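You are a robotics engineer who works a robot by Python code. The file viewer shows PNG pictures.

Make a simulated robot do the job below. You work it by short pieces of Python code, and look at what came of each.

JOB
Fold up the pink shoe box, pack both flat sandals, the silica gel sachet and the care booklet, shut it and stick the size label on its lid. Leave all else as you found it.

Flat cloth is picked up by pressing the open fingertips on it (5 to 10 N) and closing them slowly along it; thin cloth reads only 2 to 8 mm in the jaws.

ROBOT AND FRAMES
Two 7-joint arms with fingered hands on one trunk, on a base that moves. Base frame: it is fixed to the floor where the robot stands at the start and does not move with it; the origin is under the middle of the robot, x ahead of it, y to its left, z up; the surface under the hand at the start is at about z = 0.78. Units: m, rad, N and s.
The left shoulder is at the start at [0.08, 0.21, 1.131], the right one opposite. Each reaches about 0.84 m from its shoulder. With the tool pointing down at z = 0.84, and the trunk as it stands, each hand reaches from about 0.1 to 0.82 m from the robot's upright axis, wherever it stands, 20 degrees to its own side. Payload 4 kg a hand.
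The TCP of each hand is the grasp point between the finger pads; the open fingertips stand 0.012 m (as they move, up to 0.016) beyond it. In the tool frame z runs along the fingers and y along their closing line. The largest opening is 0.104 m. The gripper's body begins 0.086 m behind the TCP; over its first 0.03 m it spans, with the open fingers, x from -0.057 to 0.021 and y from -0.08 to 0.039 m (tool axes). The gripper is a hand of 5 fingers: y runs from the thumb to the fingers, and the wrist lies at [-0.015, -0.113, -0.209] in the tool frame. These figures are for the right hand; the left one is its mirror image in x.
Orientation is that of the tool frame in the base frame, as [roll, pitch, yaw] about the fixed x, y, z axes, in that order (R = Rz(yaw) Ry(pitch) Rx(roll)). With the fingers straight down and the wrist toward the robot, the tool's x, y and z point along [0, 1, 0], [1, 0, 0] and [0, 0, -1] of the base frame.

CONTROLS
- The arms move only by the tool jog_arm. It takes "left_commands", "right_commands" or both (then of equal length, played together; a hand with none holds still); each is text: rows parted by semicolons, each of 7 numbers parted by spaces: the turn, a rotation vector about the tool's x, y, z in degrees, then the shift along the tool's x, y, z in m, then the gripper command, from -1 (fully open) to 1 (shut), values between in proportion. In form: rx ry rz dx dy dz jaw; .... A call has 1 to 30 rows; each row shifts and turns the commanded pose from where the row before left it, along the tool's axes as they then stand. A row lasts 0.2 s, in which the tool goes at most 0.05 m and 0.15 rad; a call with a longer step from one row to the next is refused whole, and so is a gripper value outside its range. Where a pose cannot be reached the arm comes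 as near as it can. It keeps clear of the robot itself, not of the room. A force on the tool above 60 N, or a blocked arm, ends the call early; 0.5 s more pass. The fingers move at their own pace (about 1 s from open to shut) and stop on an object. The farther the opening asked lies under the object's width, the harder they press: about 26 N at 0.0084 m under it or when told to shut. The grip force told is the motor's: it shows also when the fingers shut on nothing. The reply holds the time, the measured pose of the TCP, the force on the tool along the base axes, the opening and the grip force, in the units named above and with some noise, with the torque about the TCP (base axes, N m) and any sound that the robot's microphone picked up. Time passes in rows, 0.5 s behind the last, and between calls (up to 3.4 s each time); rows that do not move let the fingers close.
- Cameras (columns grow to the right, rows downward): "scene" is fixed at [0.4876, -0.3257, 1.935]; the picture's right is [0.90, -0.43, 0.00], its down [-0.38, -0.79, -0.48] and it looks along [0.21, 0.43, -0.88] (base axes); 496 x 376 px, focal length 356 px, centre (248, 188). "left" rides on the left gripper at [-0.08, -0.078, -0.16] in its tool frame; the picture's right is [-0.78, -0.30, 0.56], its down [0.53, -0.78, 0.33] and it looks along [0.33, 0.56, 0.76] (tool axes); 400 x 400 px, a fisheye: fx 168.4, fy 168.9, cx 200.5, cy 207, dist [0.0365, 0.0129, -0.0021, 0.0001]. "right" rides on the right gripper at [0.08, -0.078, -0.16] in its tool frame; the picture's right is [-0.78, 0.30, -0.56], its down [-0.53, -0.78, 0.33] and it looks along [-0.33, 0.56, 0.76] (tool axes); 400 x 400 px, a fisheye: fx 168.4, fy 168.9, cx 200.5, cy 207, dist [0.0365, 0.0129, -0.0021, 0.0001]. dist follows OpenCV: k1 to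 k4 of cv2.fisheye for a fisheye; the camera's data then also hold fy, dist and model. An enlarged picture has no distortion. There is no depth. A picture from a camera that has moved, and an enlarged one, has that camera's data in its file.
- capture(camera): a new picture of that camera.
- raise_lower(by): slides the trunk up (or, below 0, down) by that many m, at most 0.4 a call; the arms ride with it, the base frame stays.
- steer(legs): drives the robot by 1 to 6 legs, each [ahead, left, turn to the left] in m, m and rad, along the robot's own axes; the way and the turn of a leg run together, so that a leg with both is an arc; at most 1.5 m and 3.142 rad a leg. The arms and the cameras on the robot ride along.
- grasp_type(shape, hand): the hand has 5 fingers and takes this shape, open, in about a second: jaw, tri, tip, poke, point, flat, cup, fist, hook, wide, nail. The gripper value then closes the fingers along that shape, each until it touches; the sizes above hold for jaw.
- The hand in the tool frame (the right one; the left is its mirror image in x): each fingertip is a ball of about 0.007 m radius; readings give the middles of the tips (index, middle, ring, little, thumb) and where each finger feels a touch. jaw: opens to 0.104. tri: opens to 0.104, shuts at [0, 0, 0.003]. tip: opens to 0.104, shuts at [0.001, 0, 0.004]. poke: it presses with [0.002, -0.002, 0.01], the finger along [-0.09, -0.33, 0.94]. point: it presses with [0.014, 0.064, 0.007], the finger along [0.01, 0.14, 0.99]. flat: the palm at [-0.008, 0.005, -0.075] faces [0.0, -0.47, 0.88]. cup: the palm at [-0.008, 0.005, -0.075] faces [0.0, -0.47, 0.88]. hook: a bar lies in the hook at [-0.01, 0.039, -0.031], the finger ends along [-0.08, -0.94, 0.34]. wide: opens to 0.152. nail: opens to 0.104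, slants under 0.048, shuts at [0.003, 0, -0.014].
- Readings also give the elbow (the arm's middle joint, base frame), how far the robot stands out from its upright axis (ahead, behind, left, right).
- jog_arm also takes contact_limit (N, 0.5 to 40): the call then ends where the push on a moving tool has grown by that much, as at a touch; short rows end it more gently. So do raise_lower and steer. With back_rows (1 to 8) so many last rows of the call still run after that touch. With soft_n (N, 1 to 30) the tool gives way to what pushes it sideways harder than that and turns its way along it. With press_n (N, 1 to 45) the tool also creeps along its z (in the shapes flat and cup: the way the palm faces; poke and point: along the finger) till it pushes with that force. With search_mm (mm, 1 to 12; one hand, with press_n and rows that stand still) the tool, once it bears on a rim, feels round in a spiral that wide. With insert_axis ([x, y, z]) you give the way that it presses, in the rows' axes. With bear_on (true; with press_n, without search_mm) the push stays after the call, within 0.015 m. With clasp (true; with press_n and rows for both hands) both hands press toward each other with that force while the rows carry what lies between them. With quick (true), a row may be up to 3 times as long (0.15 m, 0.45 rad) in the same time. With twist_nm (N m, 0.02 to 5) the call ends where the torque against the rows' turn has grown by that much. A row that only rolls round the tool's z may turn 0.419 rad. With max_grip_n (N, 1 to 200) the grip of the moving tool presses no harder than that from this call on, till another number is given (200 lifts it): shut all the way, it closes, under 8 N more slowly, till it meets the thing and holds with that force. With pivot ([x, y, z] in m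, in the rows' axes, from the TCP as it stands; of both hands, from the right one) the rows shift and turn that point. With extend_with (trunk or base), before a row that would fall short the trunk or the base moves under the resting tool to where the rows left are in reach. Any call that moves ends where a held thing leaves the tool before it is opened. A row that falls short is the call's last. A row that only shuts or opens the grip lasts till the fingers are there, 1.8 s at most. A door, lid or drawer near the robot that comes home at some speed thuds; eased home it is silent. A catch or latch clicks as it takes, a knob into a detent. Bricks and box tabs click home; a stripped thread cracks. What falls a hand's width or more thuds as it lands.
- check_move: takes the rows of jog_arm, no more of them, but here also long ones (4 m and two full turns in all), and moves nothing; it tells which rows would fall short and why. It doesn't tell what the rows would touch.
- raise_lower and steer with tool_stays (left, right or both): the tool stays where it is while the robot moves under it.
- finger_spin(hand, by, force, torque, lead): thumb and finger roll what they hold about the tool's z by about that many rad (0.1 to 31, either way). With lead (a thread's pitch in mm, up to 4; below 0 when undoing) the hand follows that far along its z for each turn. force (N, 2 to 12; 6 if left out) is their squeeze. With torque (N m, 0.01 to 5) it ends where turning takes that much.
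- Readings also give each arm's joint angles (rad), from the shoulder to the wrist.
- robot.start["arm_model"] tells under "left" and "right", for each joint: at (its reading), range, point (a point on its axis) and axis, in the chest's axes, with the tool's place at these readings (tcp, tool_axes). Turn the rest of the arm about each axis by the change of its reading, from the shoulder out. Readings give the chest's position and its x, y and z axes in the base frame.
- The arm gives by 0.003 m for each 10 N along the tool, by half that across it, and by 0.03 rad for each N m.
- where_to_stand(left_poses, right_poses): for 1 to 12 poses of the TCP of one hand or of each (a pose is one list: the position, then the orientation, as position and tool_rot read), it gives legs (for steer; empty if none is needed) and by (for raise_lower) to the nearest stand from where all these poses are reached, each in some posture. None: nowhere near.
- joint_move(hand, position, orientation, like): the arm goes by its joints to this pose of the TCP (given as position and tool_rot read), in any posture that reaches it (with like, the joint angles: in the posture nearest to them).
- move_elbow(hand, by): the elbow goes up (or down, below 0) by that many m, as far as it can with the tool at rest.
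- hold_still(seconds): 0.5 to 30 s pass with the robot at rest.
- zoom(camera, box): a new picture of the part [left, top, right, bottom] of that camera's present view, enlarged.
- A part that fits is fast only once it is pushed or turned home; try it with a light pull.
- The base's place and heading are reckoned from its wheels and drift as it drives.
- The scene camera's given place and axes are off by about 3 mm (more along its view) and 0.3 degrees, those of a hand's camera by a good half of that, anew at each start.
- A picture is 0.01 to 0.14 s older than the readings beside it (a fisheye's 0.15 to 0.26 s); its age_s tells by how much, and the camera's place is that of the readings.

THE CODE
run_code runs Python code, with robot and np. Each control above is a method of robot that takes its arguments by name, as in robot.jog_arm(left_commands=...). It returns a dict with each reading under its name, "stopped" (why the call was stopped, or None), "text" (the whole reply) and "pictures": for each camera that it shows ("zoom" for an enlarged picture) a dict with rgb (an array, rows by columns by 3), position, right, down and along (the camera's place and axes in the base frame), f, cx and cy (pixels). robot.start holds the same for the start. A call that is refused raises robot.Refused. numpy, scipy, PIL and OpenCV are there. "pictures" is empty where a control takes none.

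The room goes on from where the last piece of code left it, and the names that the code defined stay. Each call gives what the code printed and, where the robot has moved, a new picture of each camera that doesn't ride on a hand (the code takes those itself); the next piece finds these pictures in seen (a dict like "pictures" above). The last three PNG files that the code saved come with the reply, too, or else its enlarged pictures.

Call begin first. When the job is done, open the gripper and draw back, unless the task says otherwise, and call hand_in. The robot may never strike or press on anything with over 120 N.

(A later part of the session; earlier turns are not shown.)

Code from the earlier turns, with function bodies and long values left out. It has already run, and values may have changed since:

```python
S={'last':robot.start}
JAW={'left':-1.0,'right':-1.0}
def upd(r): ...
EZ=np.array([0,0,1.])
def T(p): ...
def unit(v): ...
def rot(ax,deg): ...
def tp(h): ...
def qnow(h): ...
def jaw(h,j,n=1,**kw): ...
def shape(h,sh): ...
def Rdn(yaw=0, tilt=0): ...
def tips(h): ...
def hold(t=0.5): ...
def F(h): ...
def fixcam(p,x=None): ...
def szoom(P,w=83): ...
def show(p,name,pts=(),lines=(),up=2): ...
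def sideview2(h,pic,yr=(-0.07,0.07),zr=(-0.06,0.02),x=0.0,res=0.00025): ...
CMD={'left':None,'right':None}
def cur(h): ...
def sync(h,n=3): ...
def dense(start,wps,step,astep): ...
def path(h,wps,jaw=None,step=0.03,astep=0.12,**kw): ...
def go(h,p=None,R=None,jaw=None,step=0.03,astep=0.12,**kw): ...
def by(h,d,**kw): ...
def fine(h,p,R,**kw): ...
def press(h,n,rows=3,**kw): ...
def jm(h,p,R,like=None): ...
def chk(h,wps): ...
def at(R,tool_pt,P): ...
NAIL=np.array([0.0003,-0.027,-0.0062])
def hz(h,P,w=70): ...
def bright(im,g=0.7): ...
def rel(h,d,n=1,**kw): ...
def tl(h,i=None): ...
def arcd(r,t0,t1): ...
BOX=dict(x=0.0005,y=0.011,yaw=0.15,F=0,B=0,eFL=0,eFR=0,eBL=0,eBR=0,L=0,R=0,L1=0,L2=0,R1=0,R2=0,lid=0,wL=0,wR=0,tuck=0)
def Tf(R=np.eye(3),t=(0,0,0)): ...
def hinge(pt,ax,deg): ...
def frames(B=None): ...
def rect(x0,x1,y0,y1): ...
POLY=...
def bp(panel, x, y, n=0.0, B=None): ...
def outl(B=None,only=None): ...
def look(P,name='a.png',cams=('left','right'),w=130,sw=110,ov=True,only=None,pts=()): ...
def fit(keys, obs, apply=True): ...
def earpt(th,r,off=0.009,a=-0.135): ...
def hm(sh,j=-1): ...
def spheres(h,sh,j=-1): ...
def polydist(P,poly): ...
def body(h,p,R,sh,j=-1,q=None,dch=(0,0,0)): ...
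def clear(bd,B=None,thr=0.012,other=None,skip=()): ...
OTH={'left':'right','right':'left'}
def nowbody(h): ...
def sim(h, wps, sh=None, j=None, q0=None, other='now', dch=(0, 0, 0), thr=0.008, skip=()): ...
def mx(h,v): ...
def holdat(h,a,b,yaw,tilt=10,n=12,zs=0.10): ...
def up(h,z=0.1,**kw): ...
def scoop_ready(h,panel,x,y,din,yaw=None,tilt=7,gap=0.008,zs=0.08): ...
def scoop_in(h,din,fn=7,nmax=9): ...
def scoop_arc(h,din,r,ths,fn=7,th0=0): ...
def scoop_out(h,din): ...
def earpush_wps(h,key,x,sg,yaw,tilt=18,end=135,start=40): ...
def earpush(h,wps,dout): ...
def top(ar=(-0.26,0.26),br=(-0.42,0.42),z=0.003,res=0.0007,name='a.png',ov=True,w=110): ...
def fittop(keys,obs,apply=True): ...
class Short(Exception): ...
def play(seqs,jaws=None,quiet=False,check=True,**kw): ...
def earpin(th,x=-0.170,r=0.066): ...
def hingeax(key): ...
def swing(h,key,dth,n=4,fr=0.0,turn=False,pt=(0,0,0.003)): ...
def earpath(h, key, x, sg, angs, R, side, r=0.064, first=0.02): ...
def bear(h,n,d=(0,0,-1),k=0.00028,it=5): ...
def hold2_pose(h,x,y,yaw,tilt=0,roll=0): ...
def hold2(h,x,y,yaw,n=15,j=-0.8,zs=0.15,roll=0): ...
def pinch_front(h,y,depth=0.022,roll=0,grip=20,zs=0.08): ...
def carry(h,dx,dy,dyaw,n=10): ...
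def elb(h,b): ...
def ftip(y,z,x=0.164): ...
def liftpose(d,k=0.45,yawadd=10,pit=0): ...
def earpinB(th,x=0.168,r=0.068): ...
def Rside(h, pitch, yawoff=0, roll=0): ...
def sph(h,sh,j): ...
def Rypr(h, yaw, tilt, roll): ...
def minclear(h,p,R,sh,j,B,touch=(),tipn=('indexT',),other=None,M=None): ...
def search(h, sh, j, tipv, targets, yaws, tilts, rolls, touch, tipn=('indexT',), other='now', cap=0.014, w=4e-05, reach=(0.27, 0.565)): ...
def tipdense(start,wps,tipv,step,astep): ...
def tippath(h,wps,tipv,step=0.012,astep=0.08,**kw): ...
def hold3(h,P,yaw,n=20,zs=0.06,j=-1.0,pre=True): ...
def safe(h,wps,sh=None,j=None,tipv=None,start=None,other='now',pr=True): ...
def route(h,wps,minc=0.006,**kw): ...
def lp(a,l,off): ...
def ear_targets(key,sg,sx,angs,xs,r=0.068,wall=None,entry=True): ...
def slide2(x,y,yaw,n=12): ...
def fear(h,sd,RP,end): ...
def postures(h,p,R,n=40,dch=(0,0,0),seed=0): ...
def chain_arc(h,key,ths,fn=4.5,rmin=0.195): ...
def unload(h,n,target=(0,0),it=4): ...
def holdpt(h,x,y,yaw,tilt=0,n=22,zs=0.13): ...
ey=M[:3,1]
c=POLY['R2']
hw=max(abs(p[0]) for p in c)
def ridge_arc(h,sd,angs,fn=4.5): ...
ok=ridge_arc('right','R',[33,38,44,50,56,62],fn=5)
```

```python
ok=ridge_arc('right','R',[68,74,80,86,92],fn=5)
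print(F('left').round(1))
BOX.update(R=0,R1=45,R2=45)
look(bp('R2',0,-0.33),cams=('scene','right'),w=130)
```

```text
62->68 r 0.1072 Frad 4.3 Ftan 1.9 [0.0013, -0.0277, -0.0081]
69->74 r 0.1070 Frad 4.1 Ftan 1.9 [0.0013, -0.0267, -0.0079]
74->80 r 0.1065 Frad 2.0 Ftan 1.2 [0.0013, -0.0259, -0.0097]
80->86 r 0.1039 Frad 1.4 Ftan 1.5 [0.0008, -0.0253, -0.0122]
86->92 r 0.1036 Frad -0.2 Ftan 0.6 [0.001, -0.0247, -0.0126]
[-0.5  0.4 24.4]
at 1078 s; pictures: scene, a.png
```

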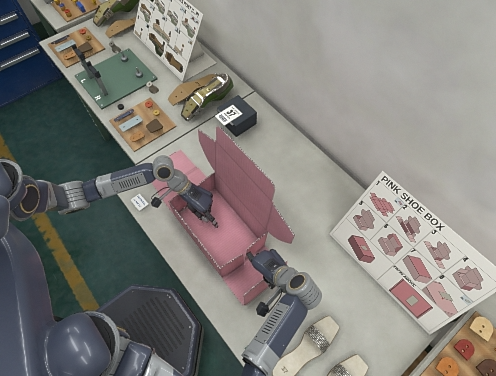

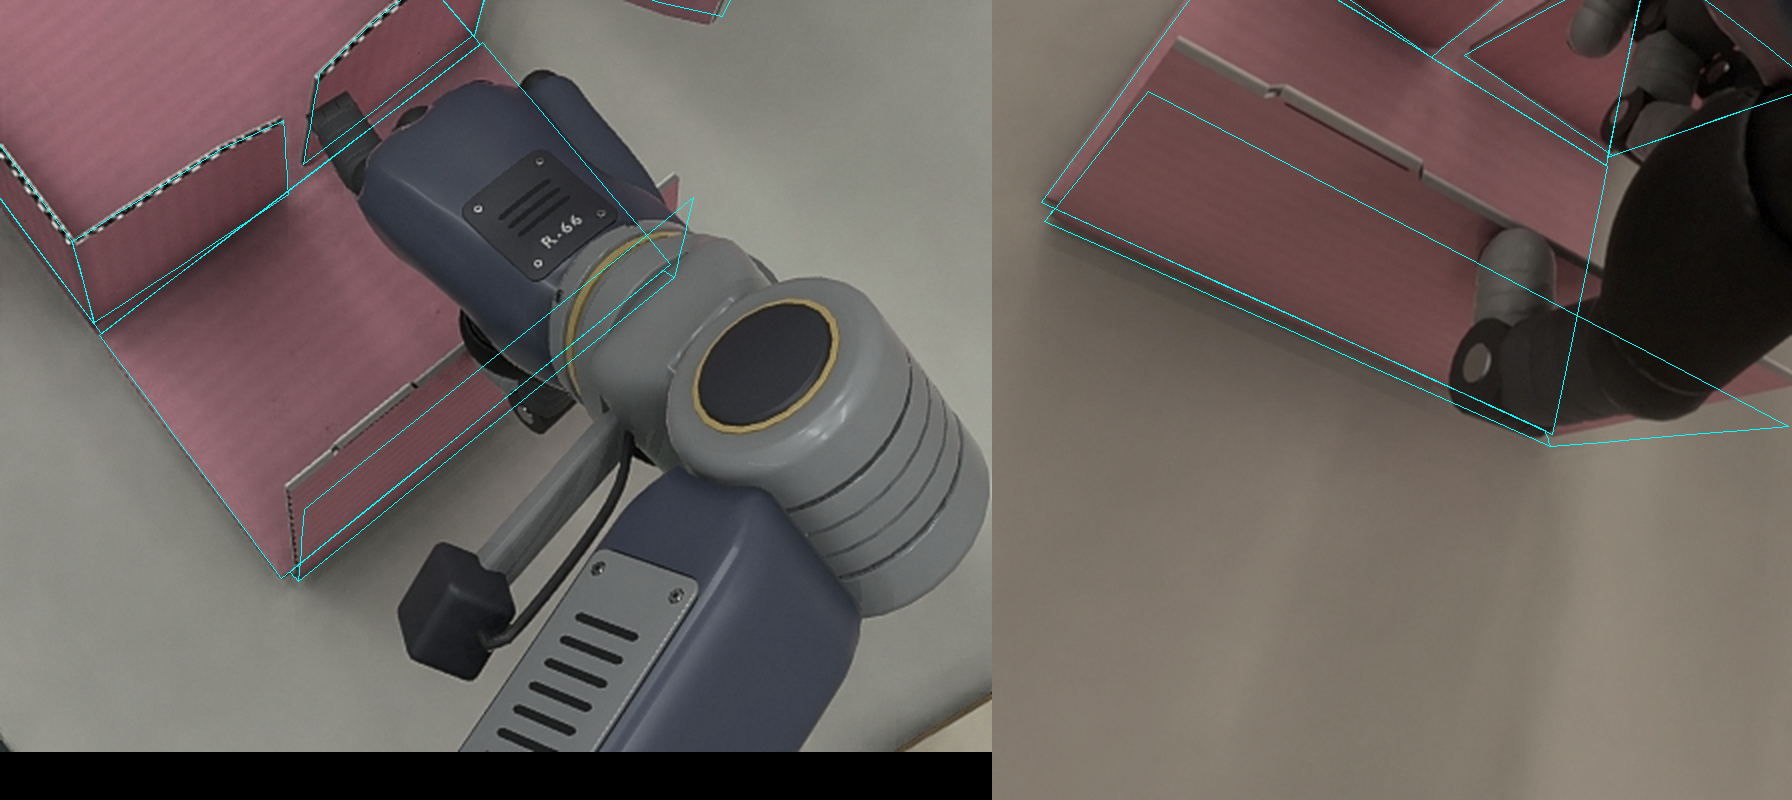

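```python
def tpt(h,i):
    p,R=tp(h); t=(S['last'].get(h+'_touch') or [None]*5)[i]
    return None if t is None else p+R@np.array(t)
def tobox(P): return (np.linalg.inv(frames()['base'])@np.r_[P,1])[:3].round(4)
print(tobox(tpt('right',4)))
rel('right',-EZ*0.02-ey*0.002,4); print(tobox(tips('right')[4]),S['last'].get('right_touch'),F('right').round(1))
p,R=tp('right'); rows=[]
for k in range(7):
    j=0.1+0.9*(k+1)/7; d=R.T@(-ey*0.019/7); rows.append('0 0 0 %.5f %.5f %.5f %.3f'%(*d,j))
rows+=['0 0 0 0 0 0 1']*2
r=upd(robot.jog_arm(right_commands=';'.join(rows),max_grip_n=14)); JAW['right']=1; CMD['right']=None
print(r['stopped'],r['right_finger_gap'],r['right_grasp_force'],r.get('right_touch'),r['right_fingertips'],F('right').round(1))
print(tobox(tips('right')[4]),tobox(tips('right')[0]))
look(bp('R2',0,-0.33),cams=('scene','right'),w=130)
```

```text
[-0.0014 -0.2543  0.1125]
[-0.0012 -0.2622  0.0934] [None, None, None, None, [0.0014, -0.024, -0.0133]] [ 0.5 -0.9  0.9]
None 0.0139 14.5 [None, [-0.0095, 0.0028, -0.0295], None, None, [-0.0013, -0.0039, -0.0101]] [[0.0041, 0.0092, -0.0171], [-0.0085, -0.0014, -0.0593], [-0.0251, -0.0043, -0.0658], [-0.0368, -0.0059, -0.07], [0.003, -0.0094, -0.0175]] [ 0.1 -2.1  1. ]
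[-0.0025 -0.2601  0.0981] [-0.0036 -0.2416  0.0999]
at 1082 s; pictures: scene, a.png
```

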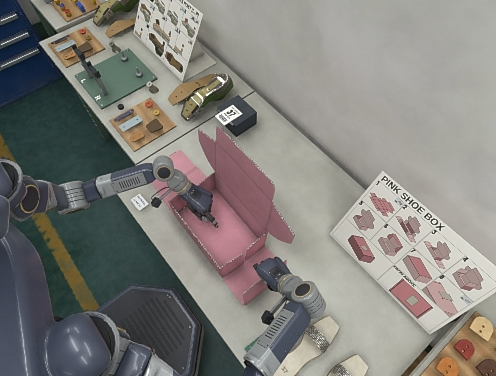

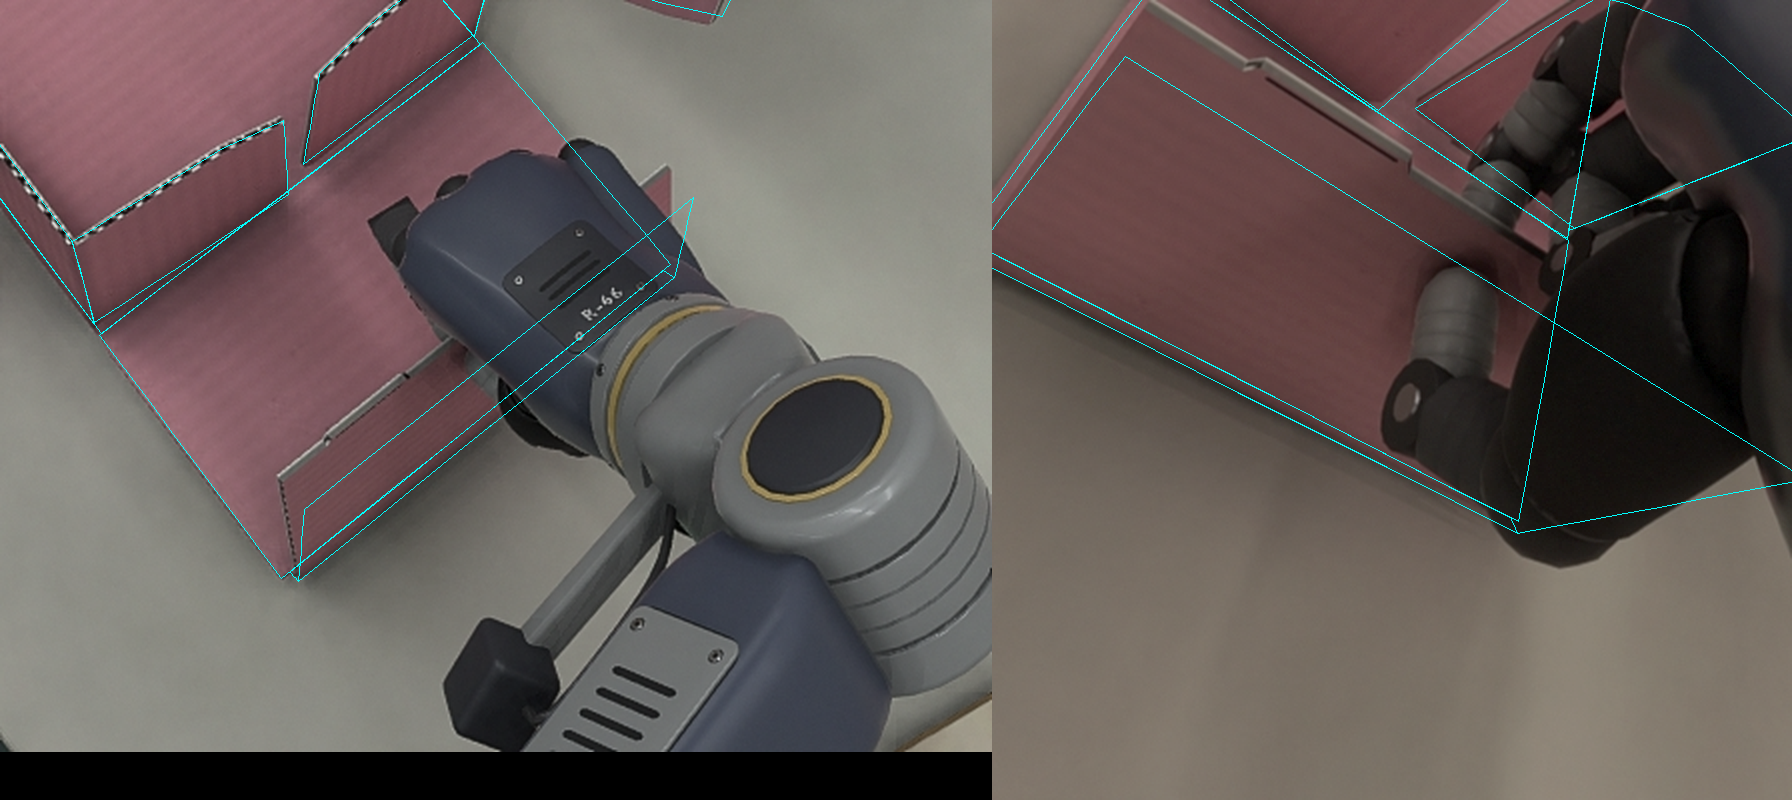

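```python
PN=np.array([0.002,-0.001,-0.011])
p,R=tp('right'); c=p+R@PN
R1_=Rdn(90+BOX['yaw'],-9)
sync('right'); tippath('right',[(at(R1_,PN,c+EZ*0.003),R1_)],PN,astep=0.05); hold(0.5)
r=S['last']; print(r['right_finger_gap'],r['right_grasp_force'],r.get('right_touch'),r['right_fingertips'],F('right').round(1),qnow('right'))
print(tobox(tips('right')[4]),tobox(tips('right')[0]))
BOX.update(R=0,R1=49,R2=49)
look(bp('R2',0,-0.33),cams=('scene','right'),w=130)
```

```text
0.0028 14.2 [[-0.0004, 0.0009, -0.0109], None, None, None, [0.0023, -0.0015, -0.0132]] [[0.0046, 0.0076, -0.0162], [-0.0085, -0.0014, -0.0593], [-0.0251, -0.0043, -0.0658], [-0.0368, -0.0059, -0.07], [0.0031, -0.0074, -0.0157]] [-4.2 -1.3  0.3] [ 0.977  1.232 -1.627  1.325  1.728 -1.264 -1.279]
[-0.0025 -0.2559  0.0993] [-0.0041 -0.241   0.0976]
at 1085 s; pictures: scene, a.png
```

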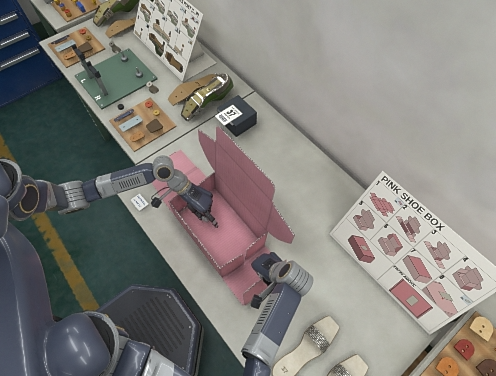

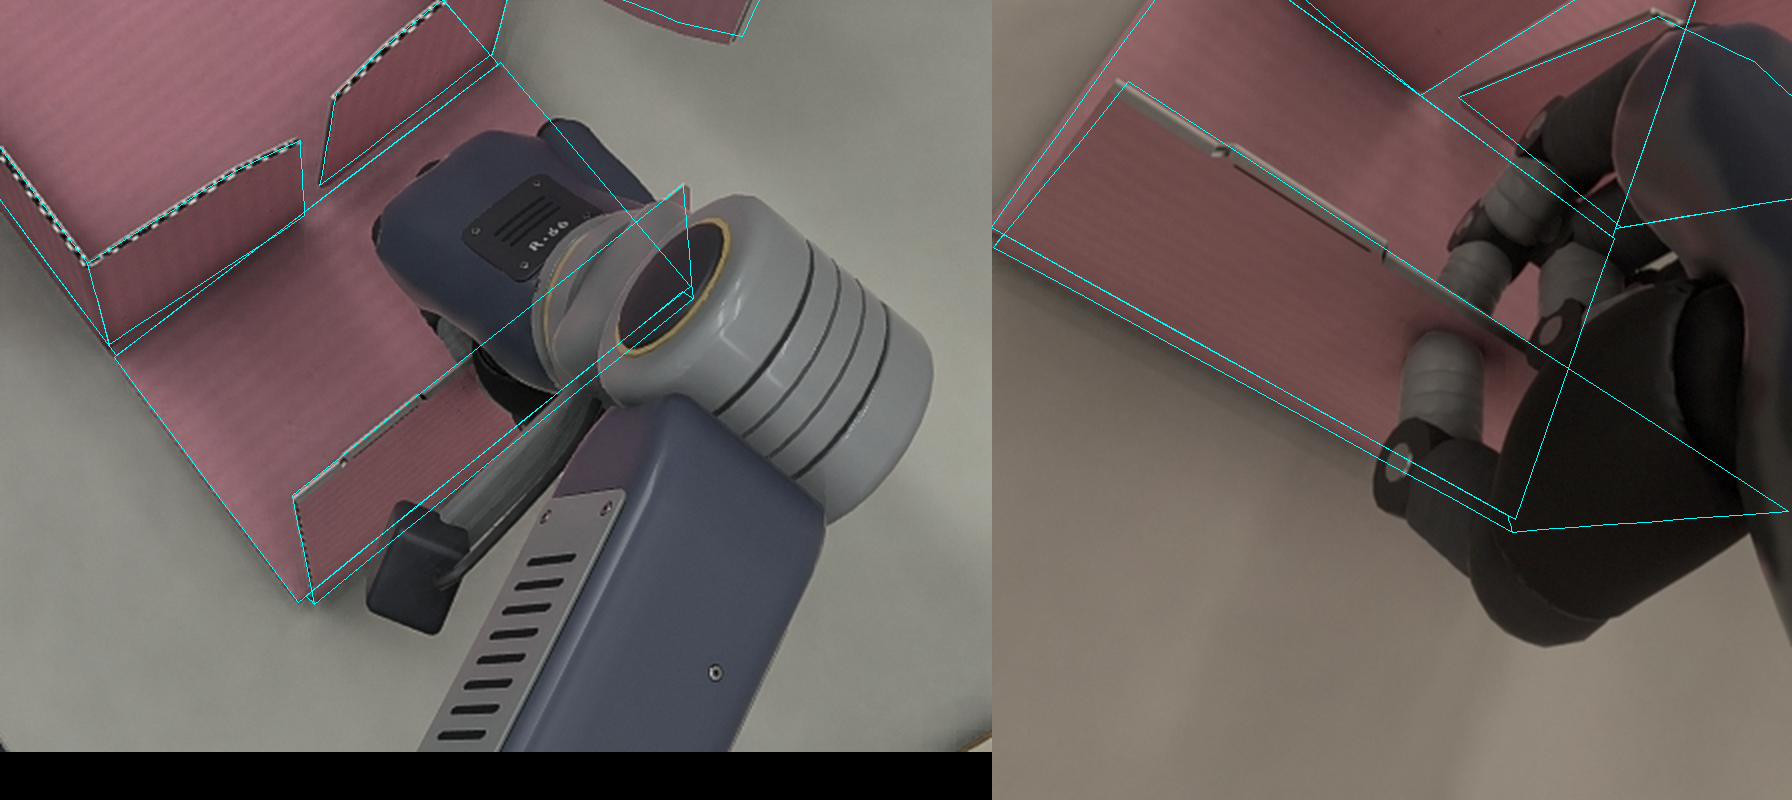

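```python
PN=np.array([0.001,-0.0003,-0.012])
p,R=tp('right'); c=p+R@PN
print((np.linalg.inv(frames()['R2'])@np.r_[c,1]).round(4))
def endpath(h,sd,xy,seq,dt=0):
    sg=1 if sd=='L' else -1; wps=[]
    for th,phi in seq:
        ch={sd:th,sd+'1':(phi-th)/2,sd+'2':(phi-th)/2}; B=dict(BOX); B.update(ch)
        Rr=Rdn(-sg*90+BOX['yaw'],90-phi+dt); wps.append((at(Rr,mx(h,PN),bp(sd+'2',xy[0],xy[1],0,B)),Rr,ch))
    return wps
xy=(np.linalg.inv(frames()['R2'])@np.r_[c,1])[:2]
wps=endpath('right','R',xy,[(0,98),(15,100),(30,103),(45,107),(60,112),(75,118),(91,125),(91,135),(91,145)])
q=sim('right',wps,'nail',1,thr=0.02,skip=('R2',))
```

```text
[-0.0004 -0.3517  0.0007  1.    ]
[-0.045 -0.239  0.083] {'R': 0, 'R1': 49.0, 'R2': 49.0} q [ 1.   1.2 -1.6  1.3  1.7 -1.3 -1.3]  []
[-0.045 -0.232  0.111] {'R': 15, 'R1': 42.5, 'R2': 42.5} q [ 0.9  1.2 -1.5  1.4  1.7 -1.3 -1.2]  []
[-0.045 -0.216  0.137] {'R': 30, 'R1': 36.5, 'R2': 36.5} q [ 0.9  1.3 -1.5  1.4  1.6 -1.4 -1.1]  []
[-0.044 -0.192  0.159] {'R': 45, 'R1': 31.0, 'R2': 31.0} q [ 0.8  1.4 -1.5  1.4  1.6 -1.4 -0.9]  []
[-0.044 -0.162  0.174] {'R': 60, 'R1': 26.0, 'R2': 26.0} q [ 0.7  1.4 -1.5  1.5  1.6 -1.4 -0.8]  []
[-0.043 -0.127  0.181] {'R': 75, 'R1': 21.5, 'R2': 21.5} q [ 0.5  1.5 -1.5  1.4  1.6 -1.5 -0.7]  []
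[-0.042 -0.088  0.18 ] {'R': 91, 'R1': 17.0, 'R2': 17.0} q [ 0.3  1.5 -1.6  1.3  1.5 -1.5 -0.6]  []
[-0.042 -0.077  0.171] {'R': 91, 'R1': 22.0, 'R2': 22.0} q [ 0.2  1.5 -1.7  1.2  1.5 -1.6 -0.5]  []
[-0.042 -0.068  0.161] {'R': 91, 'R1': 27.0, 'R2': 27.0} q [ 0.   1.5 -1.8  1.1  1.5 -1.7 -0.5]  []
at 1085 s; pictures: none, as the robot has not moved
```

```python
def endgo(h,sd,xy,seq,dt=0,off=np.zeros(3)):
    for w in endpath(h,sd,xy,seq,dt):
        tippath(h,[(w[0]+off,w[1])],PN,step=0.008,astep=0.05,quiet=True); BOX.update(w[2]); r=S['last']
        print(w[2],F(h).round(1),F(OTH[h]).round(1),r[h+'_finger_gap'],r['stopped'] or '',r.get('sound',''))
        if r['stopped'] or not r.get(h+'_touch') or np.linalg.norm(F(h))>15: print('halt'); return False
    return True
xy=np.array([-0.0012,-0.3517])
endgo('right','R',xy,[(8,99),(15,100),(30,103),(45,107),(60,112),(75,118)])
look(bp('R',0,-0.22),cams=('scene','right','left'),w=130)
```

```text
{'R': 8, 'R1': 45.5, 'R2': 45.5} [ 0.8 -0.1  1.5] [-0.6 -0.3 26. ] 0.0029  
{'R': 15, 'R1': 42.5, 'R2': 42.5} [ 0.7 -0.8  0.3] [-0.9 -1.8 24. ] 0.0006  
{'R': 30, 'R1': 36.5, 'R2': 36.5} [ 4.1 -0.6 -1.2] [-1.8  0.3 24.9] 0.0001  
{'R': 45, 'R1': 31.0, 'R2': 31.0} [ 3.3 -0.2 -1.9] [-0.4 -0.8 24.7] 0.0007  
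{'R': 60, 'R1': 26.0, 'R2': 26.0} [ 4.  -1.1 -2.4] [-0.8  0.  24. ] 0.0001  
{'R': 75, 'R1': 21.5, 'R2': 21.5} [-1.3 -0.4 -3. ] [-0.2 -1.  24.1] 0.0001
at 1093 s; pictures: scene
```

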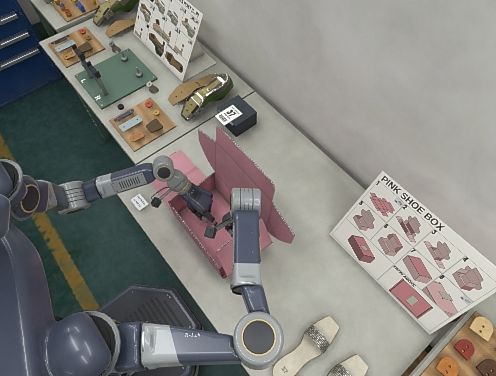

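View a.png

```text
The path a.png is not an absolute path, it should start with `/`. Maybe you meant /a.png?
```

```python
look(bp('R',0,-0.22),name='b.png',cams=('right','left'),w=150)
look(bp('R',0,-0.22),name='a.png',cams=('scene',),sw=110)
```

```text
at 1093 s; pictures: b.png, a.png
```

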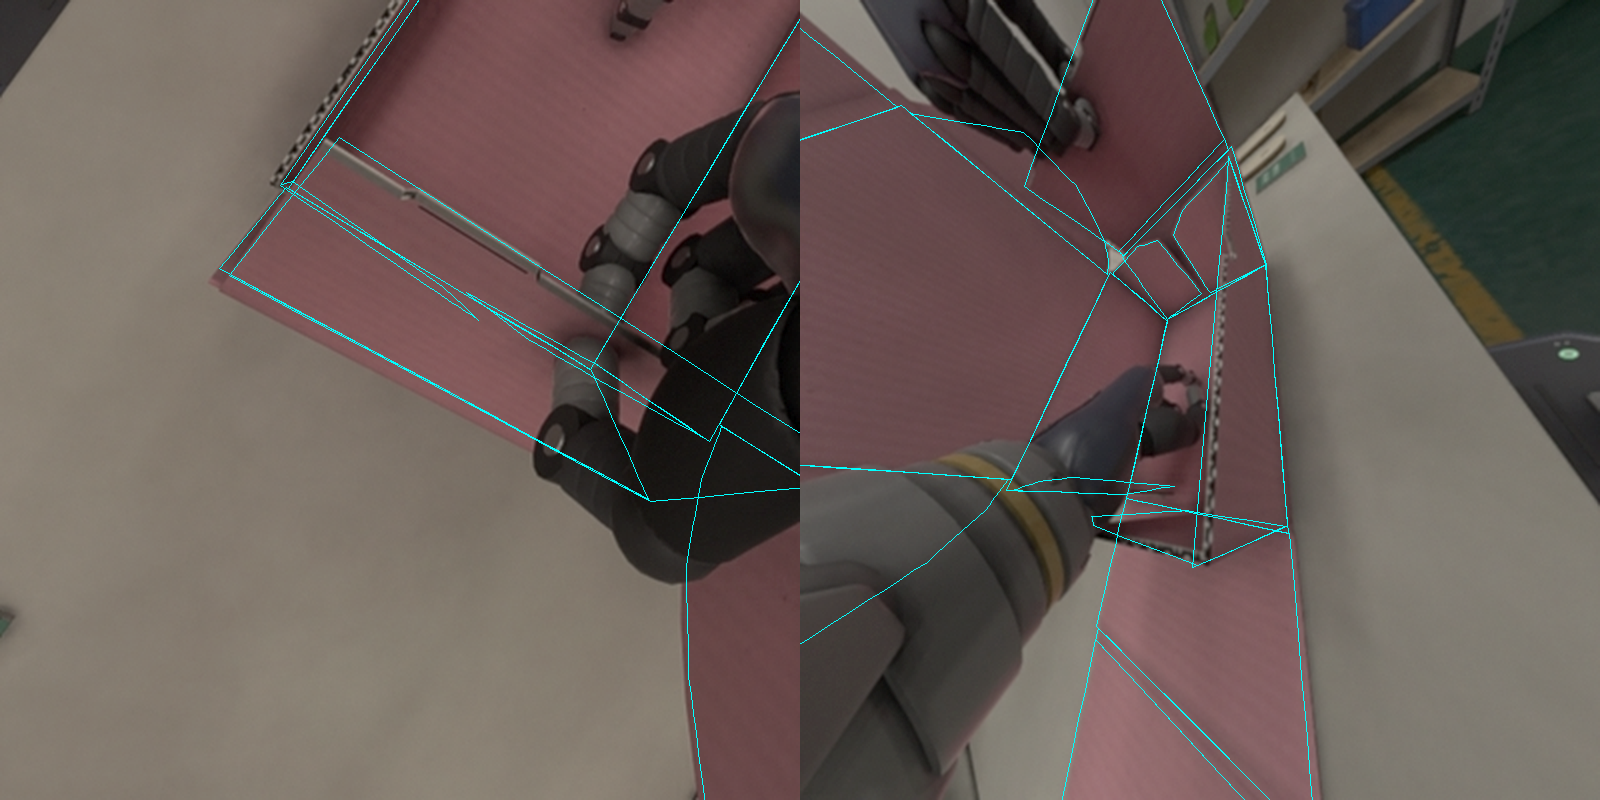

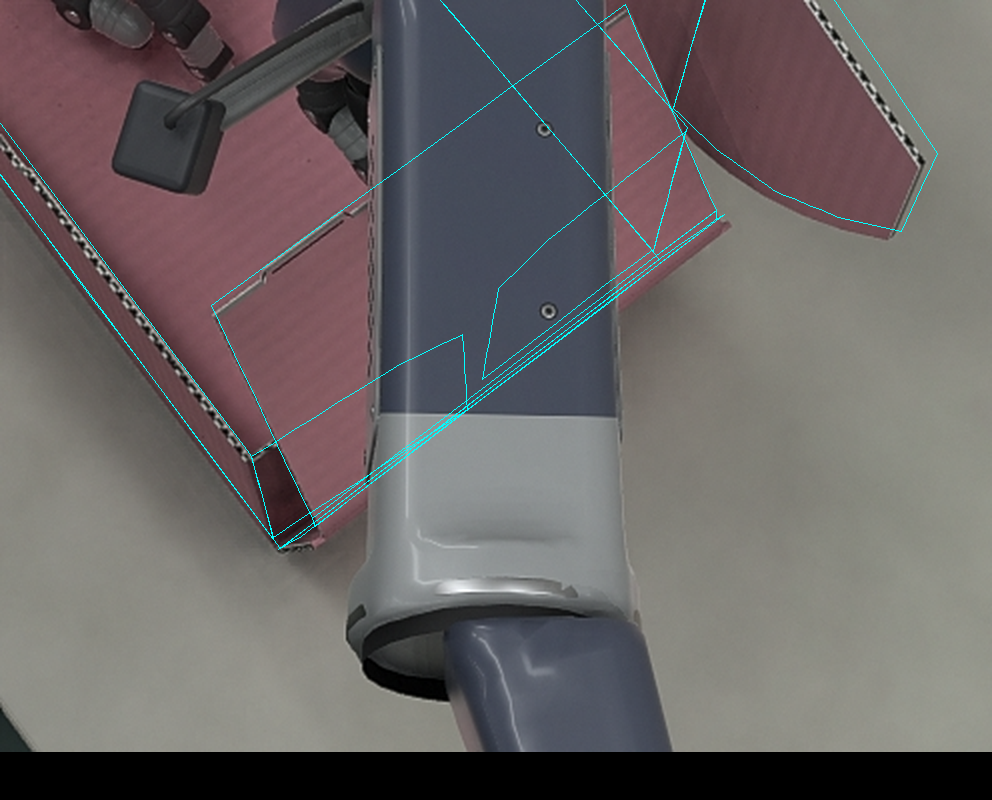

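```python
endgo('right','R',xy,[(82,122),(88,126),(91,130),(92,138),(92,146)])
print(qnow('right'),S['last'].get('right_touch'))
look(bp('R',0,-0.22),name='b.png',cams=('right','left'),w=150)
look(bp('R',0,-0.22),name='a.png',cams=('scene',),sw=110)
```

```text
{'R': 82, 'R1': 20.0, 'R2': 20.0} [ 4.  -0.5 -3.5] [-0.2 -0.8 25.1] 0.0001  
{'R': 88, 'R1': 19.0, 'R2': 19.0} [-1.  -1.  -2.7] [-1.1 -1.1 25.8] 0.0001  
{'R': 91, 'R1': 19.5, 'R2': 19.5} [-1.6 -0.9 -2.8] [ 1.1 -1.4 24.7] 0.0001  
{'R': 92, 'R1': 23.0, 'R2': 23.0} [-3.3 -3.5 -4.2] [-0.2 -0.3 23.4] 0.0001  
{'R': 92, 'R1': 27.0, 'R2': 27.0} [ 1.8 -0.1 -1.4] [ 0.3  0.5 25.5] 0.0001  
[ 0.003  1.585 -1.85   1.101  1.562 -1.621 -0.45 ] [[0.0023, 0.0023, -0.0099], None, None, None, [0.0038, -0.0006, -0.0123]]
at 1098 s; pictures: scene, b.png, a.png
```

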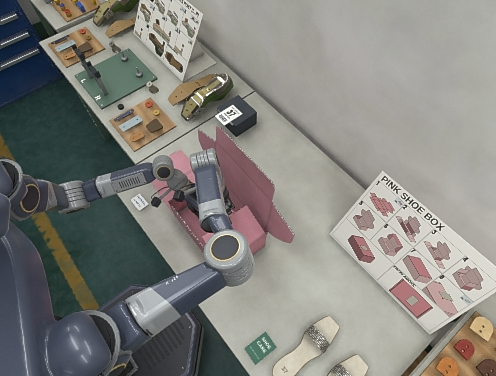

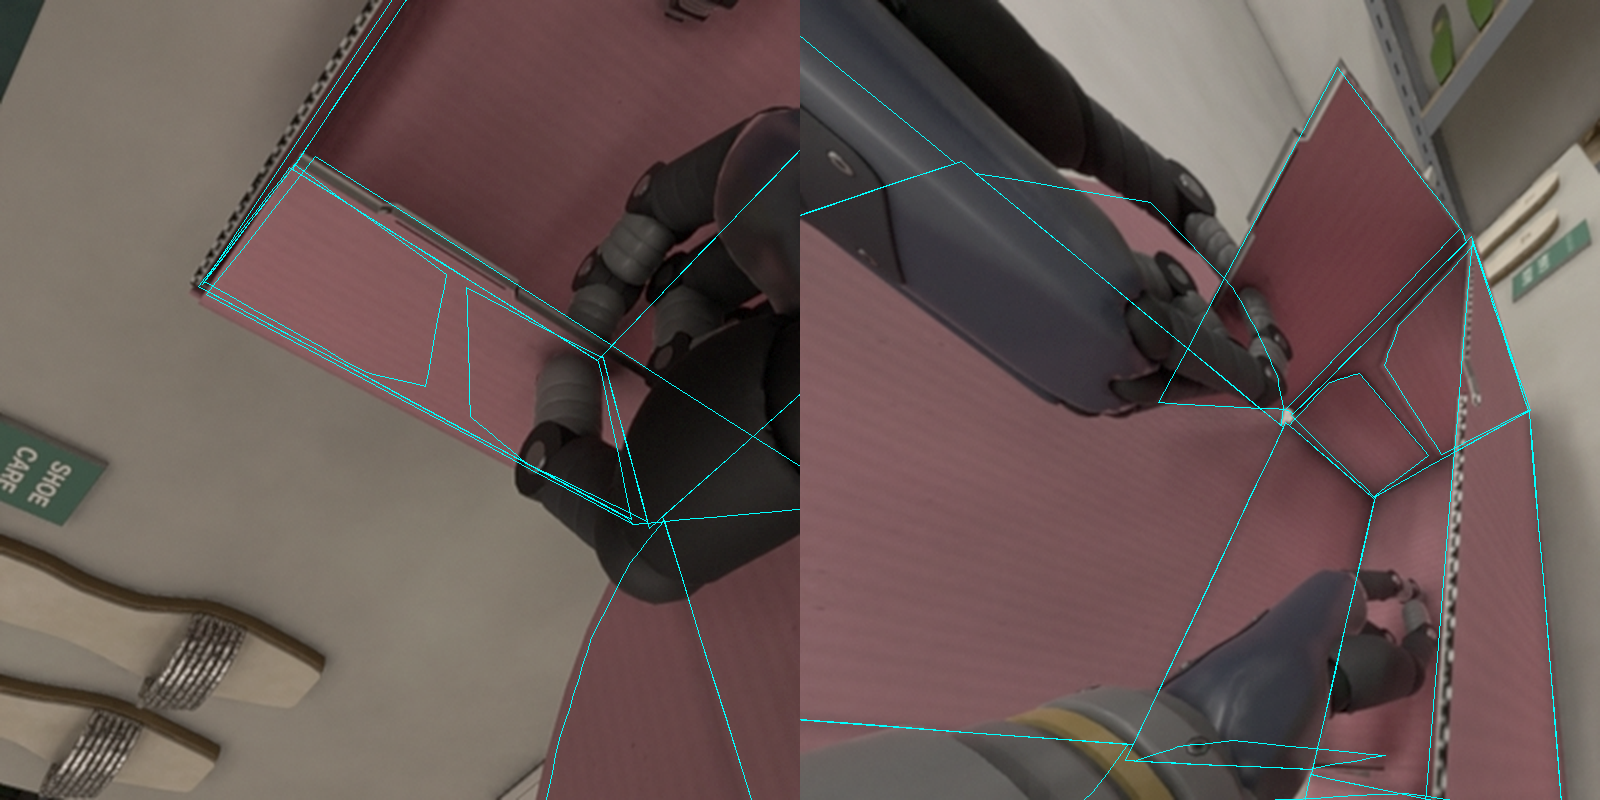

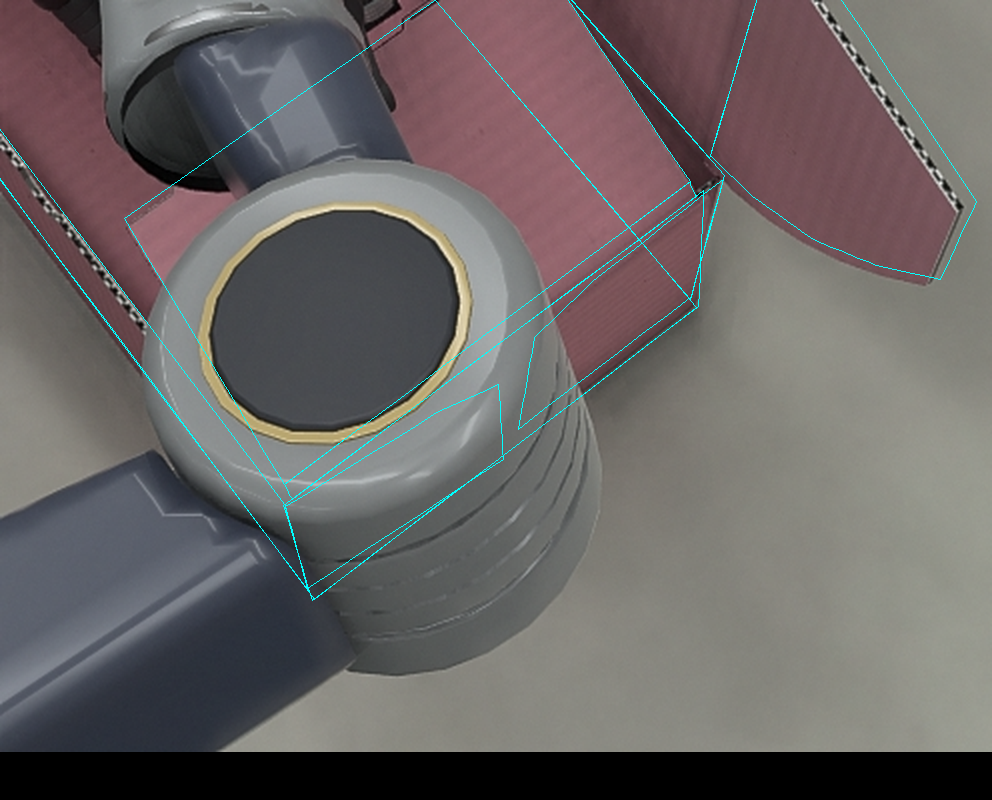

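```python
endgo('right','R',xy,[(84,134),(72,120),(62,110)])
jaw('right',0.1); hold(0.5)
p,R=tp('right'); print(S['last'].get('right_touch'))
rel('right',-R[:,2]*0.04-ey*0.015,4); rel('right',EZ*0.02-ey*0.06,3)
look(bp('R',0,-0.25),name='b.png',cams=('right','left'),w=170)
```

```text
{'R': 84, 'R1': 25.0, 'R2': 25.0} [ 3.9 -0.5 -1.6] [-0.8  0.4 25. ] 0.0001  
{'R': 72, 'R1': 24.0, 'R2': 24.0} [ 0.2 -0.4 -0.2] [-1.3 -0.2 24.5] 0.0001  
{'R': 62, 'R1': 24.0, 'R2': 24.0} [ 3.5 -0.1 -1.6] [ 0.1  0.6 25.4] 0.0001  
None
at 1108 s; pictures: scene, b.png
```

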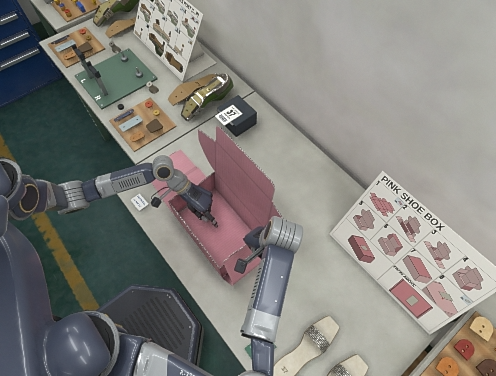

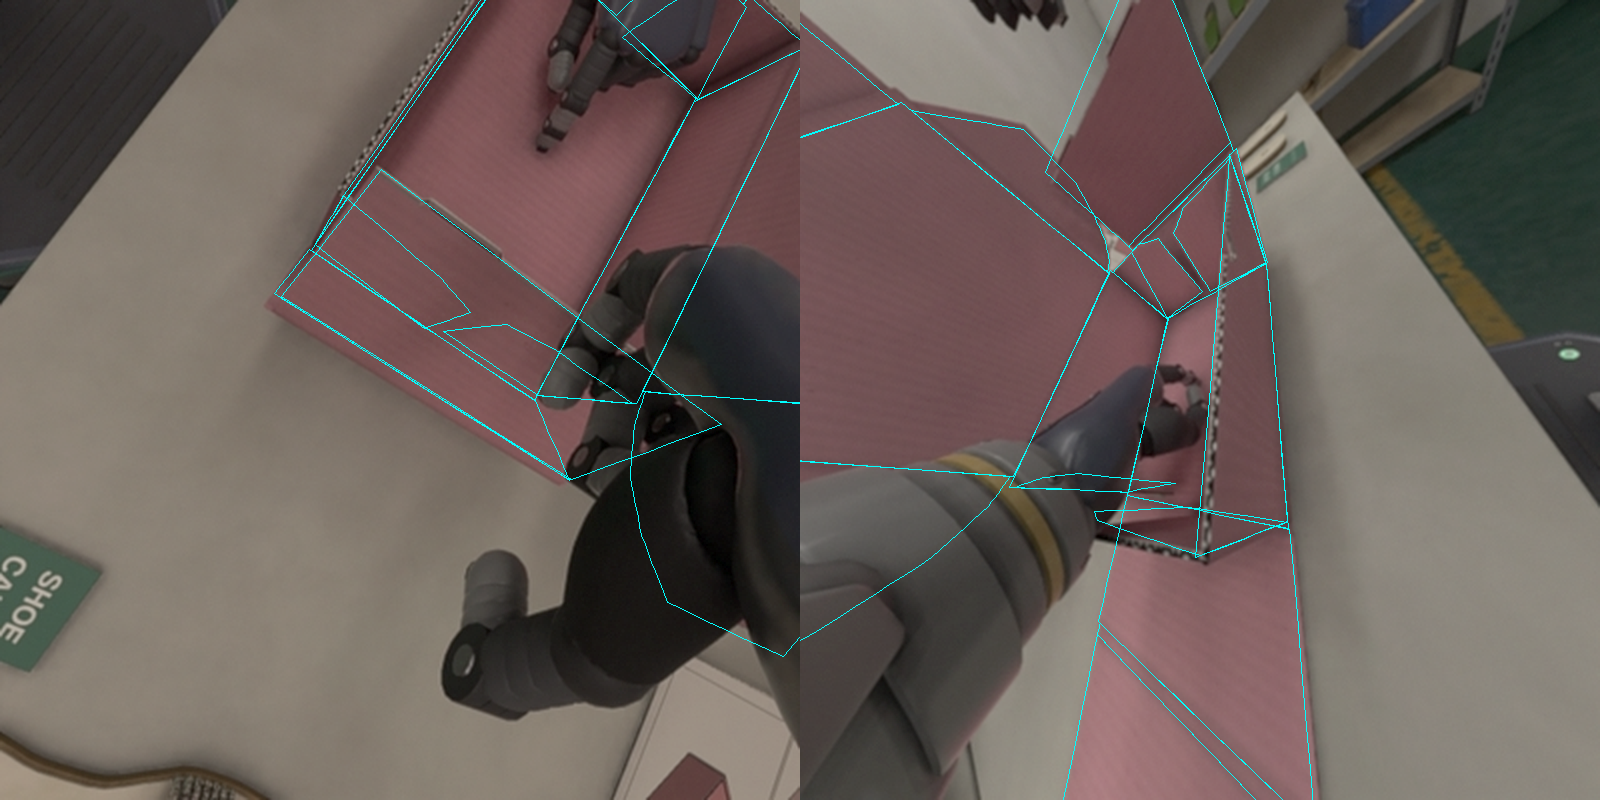

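```python
BOX.update(R=59,R1=25,R2=25)
shape('right','jaw'); jaw('right',-1)
```

```text
at 1109 s; pictures: scene
```

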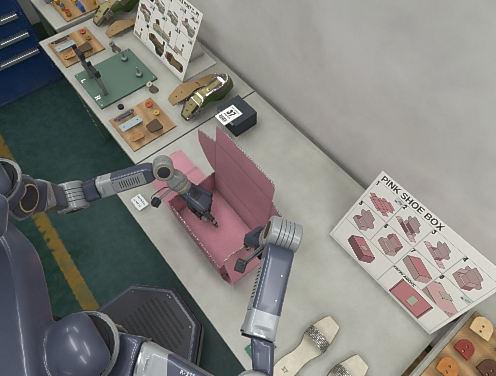

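```python
print(S['last']['right_fingertips'],S['last']['right_finger_gap'])
def rollplan(h,sd,seq,x0=-0.008,yaw0=None,thgap=0.001):
    # seq: (th,phi,d,tilt)
    sg=1 if sd=='L' else -1; out=[]; M=frames()['base']
    for th,phi,d,tilt in seq:
        ch={sd:th,sd+'1':(phi-th)/2,sd+'2':(phi-th)/2}; B=dict(BOX); B.update(ch)
        Rr=Rdn(-sg*90+BOX['yaw'],tilt); Pf=bp(sd+'2',x0,sg*(0.2635+d),-0.0085,B)
        yb=(Pf-M[:3,3])@M[:3,1]*sg
        w=(0.1555+thgap-yb)/np.cos(np.radians(tilt)) if phi>=170 else 0.12
        w=min(w,0.119); j=1-2*(w-0.015)/0.104
        out.append((Pf-Rr@np.array([0,w/2,0.003]),Rr,ch,j))
    return out
seq=[(59,109,0.075,20),(75,122,0.075,20),(90,138,0.075,20),(90,155,0.073,12),(90,170,0.07,6),(90,185,0.07,0),(90,200,0.07,0),(90,215,0.07,0),(90,230,0.07,0),(90,245,0.068,0),(90,258,0.066,0),(90,268,0.065,0)]
pl=rollplan('right','R',seq); q=qnow('right')
for p,R,ch,j in pl:
    print('j %.2f'%j,end=' '); q=sim('right',[(p,R,ch)],'jaw',j,q0=q,thr=0.008)
```

```text
[[0.0061, 0.0572, 0.0032], [-0.0105, 0.0584, 0.0041], [-0.0273, 0.0597, 0.0], [-0.0432, 0.054, -0.017], [0.0012, -0.0589, 0.002]] 0.0963
j -1.00 [-0.054 -0.233  0.159] {'R': 59, 'R1': 25.0, 'R2': 25.0} q [ 1.1  1.1 -1.3  1.2  2.  -1.5 -1.5]  ['R2/middleT -0']
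j -1.00 [-0.053 -0.187  0.165] {'R': 75, 'R1': 23.5, 'R2': 23.5} q [ 1.   1.  -1.3  1.3  2.  -1.5 -1.4]  ['R2/middleT -0']
j -1.00 [-0.052 -0.14   0.156] {'R': 90, 'R1': 24.0, 'R2': 24.0} q [ 1.   1.  -1.3  1.4  1.9 -1.4 -1.3]  ['R2/middleT -1']
j -1.00 [-0.052 -0.128  0.146] {'R': 90, 'R1': 32.5, 'R2': 32.5} q [ 0.9  1.  -1.3  1.4  1.8 -1.3 -1.2]  ['R2/middleT -1']
j -0.29 [-0.051 -0.105  0.135] {'R': 90, 'R1': 40.0, 'R2': 40.0} q [ 0.8  1.  -1.4  1.4  1.7 -1.3 -1.1]  ['R2/middleT -1']
j -0.36 [-0.051 -0.102  0.121] {'R': 90, 'R1': 47.5, 'R2': 47.5} q [ 0.8  1.1 -1.4  1.4  1.6 -1.3 -1. ]  ['R/thumbT 4', 'R1/thumbT 4', 'R2/middleT -1']
j -0.33 [-0.051 -0.103  0.102] {'R': 90, 'R1': 55.0, 'R2': 55.0} q [ 0.8  1.  -1.4  1.4  1.6 -1.3 -1. ]  ['eFR/thumbT 1', 'R/thumbT 0', 'R1/thumbT 1', 'R2/middleT -1']
j -0.22 [-0.051 -0.106  0.084] {'R': 90, 'R1': 62.5, 'R2': 62.5} q [ 0.8  1.  -1.4  1.4  1.5 -1.3 -1.1]  ['eFR/thumbT -2', 'R/thumbM -1', 'R1/thumbM -1', 'R2/middleT -1']
j -0.02 [-0.051 -0.111  0.068] {'R': 90, 'R1': 70.0, 'R2': 70.0} q [ 0.8  1.  -1.4  1.4  1.5 -1.2 -1.1]  ['eFR/thumbT -2', 'R/thumbT 0', 'R1/thumbM 1', 'R2/indexT -2']
j 0.26 [-0.051 -0.119  0.057] {'R': 90, 'R1': 77.5, 'R2': 77.5} q [ 0.8  0.9 -1.4  1.3  1.5 -1.2 -1.2]  ['eFR/thumbT -2', 'R/thumbT -0', 'R1/thumbP 5', 'R2/middleT -2']
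j 0.54 [-0.052 -0.126  0.051] {'R': 90, 'R1': 84.0, 'R2': 84.0} q [ 0.8  0.9 -1.4  1.3  1.5 -1.3 -1.2]  ['eFR/thumbT -3', 'R/thumbT -1', 'R2/middleT -3']
j 0.75 [-0.052 -0.131  0.049] {'R': 90, 'R1': 89.0, 'R2': 89.0} q [ 0.8  0.9 -1.4  1.3  1.5 -1.3 -1.2]  ['eFR/thumbT -3', 'eBR/middleT 6', 'R/thumbT -1', 'R1/littleP 6', 'R2/middleT -3']
at 1109 s; pictures: none, as the robot has not moved
```

```python
def rollplan(h,sd,seq,x0=-0.008):
    sg=1 if sd=='L' else -1; out=[]; M=frames()['base']
    for th,phi,d,tilt,tg in seq:
        ch={sd:th,sd+'1':(phi-th)/2,sd+'2':(phi-th)/2}; B=dict(BOX); B.update(ch)
        Rr=Rdn(-sg*90+BOX['yaw'],tilt); Pf=bp(sd+'2',x0,sg*(0.2635+d),-0.009,B)
        yb=(Pf-M[:3,3])@M[:3,1]*sg
        w=min((0.1555+tg-yb)/np.cos(np.radians(tilt)),0.119); j=1-2*(w-0.015)/0.104
        out.append((Pf-Rr@np.array([0,w/2,0.003]),Rr,ch,j))
    return out
def rollgo(h,pl,fmax=18,**kw):
    for p,R,ch,j in pl:
        ps=dense(cur(h),[(p,R)],0.007,0.06); js=np.linspace(JAW[h],j,len(ps)+1)[1:]
        r=play({h:ps},jaws={h:js},quiet=False,**kw); BOX.update(ch)
        tt=[None if t is None else tobox(tpt(h,i)).round(3).tolist() for i,t in enumerate(r.get(h+'_touch') or [])]
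        print(ch,'F',F(h).round(1),F(OTH[h]).round(1),'gap',r[h+'_finger_gap'],r[h+'_grasp_force'],tt)
        if r['stopped'] or np.linalg.norm(F(h))>fmax: print('halt'); return False
    return True
seq=[(59,109,0.075,20,1),(75,122,0.075,20,1),(88,136,0.075,20,1),(90,155,0.073,12,1),(90,170,0.07,6,0.04)]
pl=rollplan('right','R',seq)
p,R=pl[0][:2]
route('right',[(p-ey*0.03+EZ*0.04,R),(p-ey*0.015,R)])
rollgo('right',pl,max_grip_n=25)
look(bp('R',0,-0.25),name='b.png',cams=('right','left'),w=150)
```

```text
clear: ['6 R2/middleT', '14 R2/middleT']
{'R': 59, 'R1': 25.0, 'R2': 25.0} F [0.6 0.5 0.8] [-1.   1.1 25.5] gap 0.0964 0.0 []
{'R': 75, 'R1': 23.5, 'R2': 23.5} F [-0.4  0.1 -0.5] [-0.2  2.1 25.3] gap 0.0964 0.0 []
{'R': 88, 'R1': 24.0, 'R2': 24.0} F [-0.  -0.4  0.1] [-1.8  2.5 24.2] gap 0.0963 0.2 []
{'R': 90, 'R1': 32.5, 'R2': 32.5} F [-0.2 -0.3  0.3] [-0.5  0.  24.1] gap 0.0964 0.1 [None, [-0.001, -0.076, 0.146], None, None, None]
{'R': 90, 'R1': 40.0, 'R2': 40.0} F [-0.6  0.1  1.2] [-0.9  0.3 25. ] gap 0.0964 0.0 [None, [0.0, -0.069, 0.131], None, None, None]
at 1126 s; pictures: scene, b.png
```

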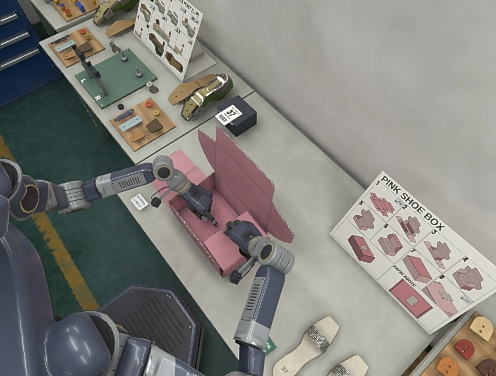

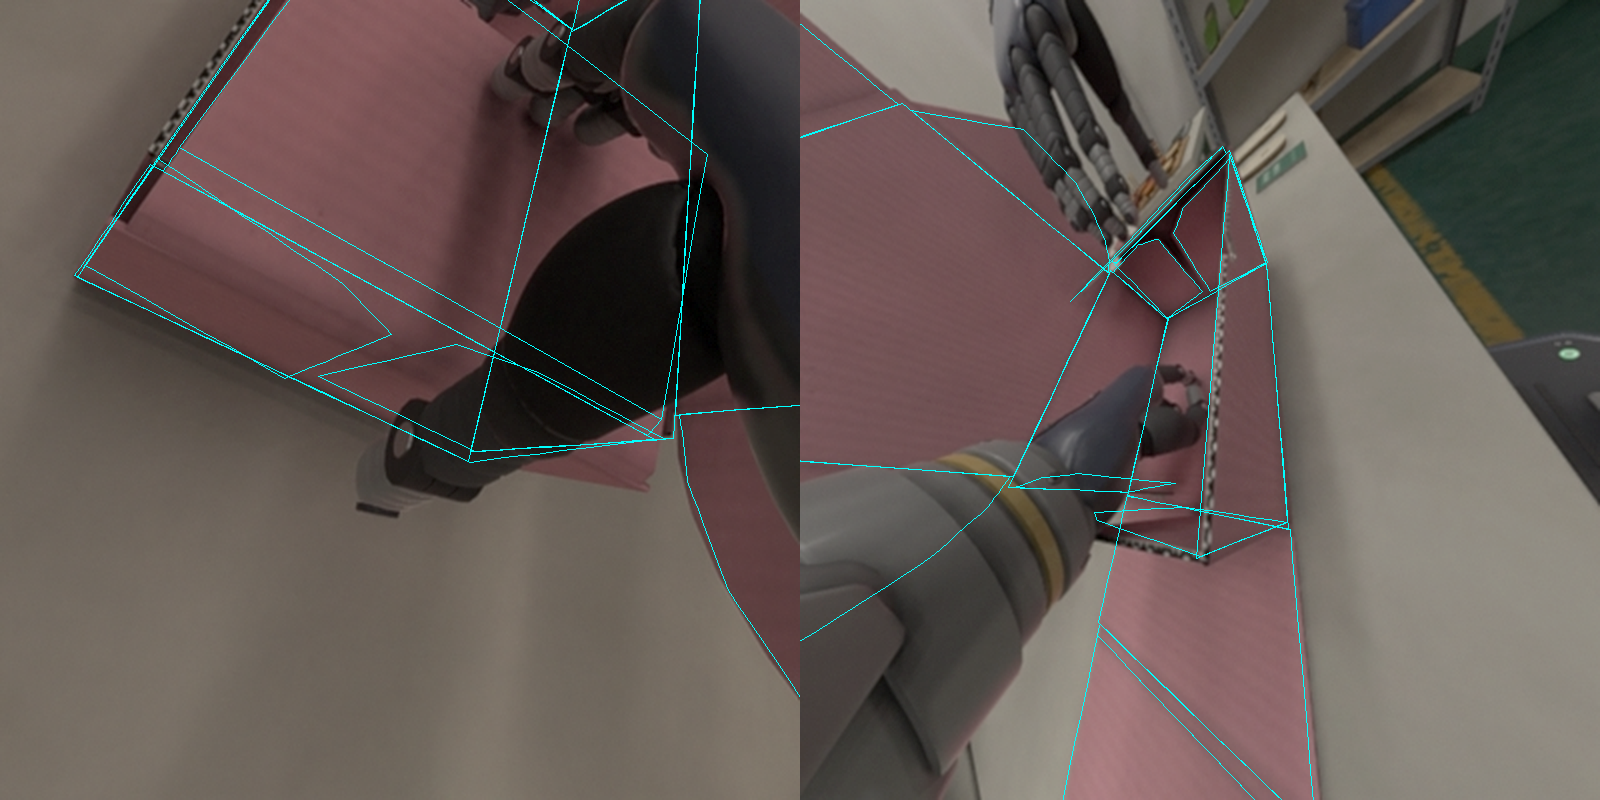

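```python
fit(['R'],[('right','R',-0.0905,-0.256,113,220),('right','R',0.0905,-0.256,650,488)])
BOX.update(R1=(170-BOX['R'])/2,R2=(170-BOX['R'])/2)
print(tobox(bp('R1',0,-0.26)),tobox(bp('R2',0,-0.3685)),[tobox(t) for t in tips('right')])
look(bp('R',0,-0.25),name='b.png',cams=('right','left'),w=190)
look(bp('R',0,-0.25),name='a.png',cams=('scene',),sw=70)
```

```text
{'R': np.float64(81.7267)} resid [ 0. -2. -2.  2.]
[ 0.     -0.1603  0.1126] [ 0.     -0.0549  0.1337] [array([-0.0133, -0.0764,  0.139 ]), array([ 0.0037, -0.0732,  0.1384]), array([ 0.0201, -0.0744,  0.1425]), array([ 0.0358, -0.0789,  0.161 ]), array([-0.0086, -0.1919,  0.1273])]
at 1130 s; pictures: b.png, a.png
```

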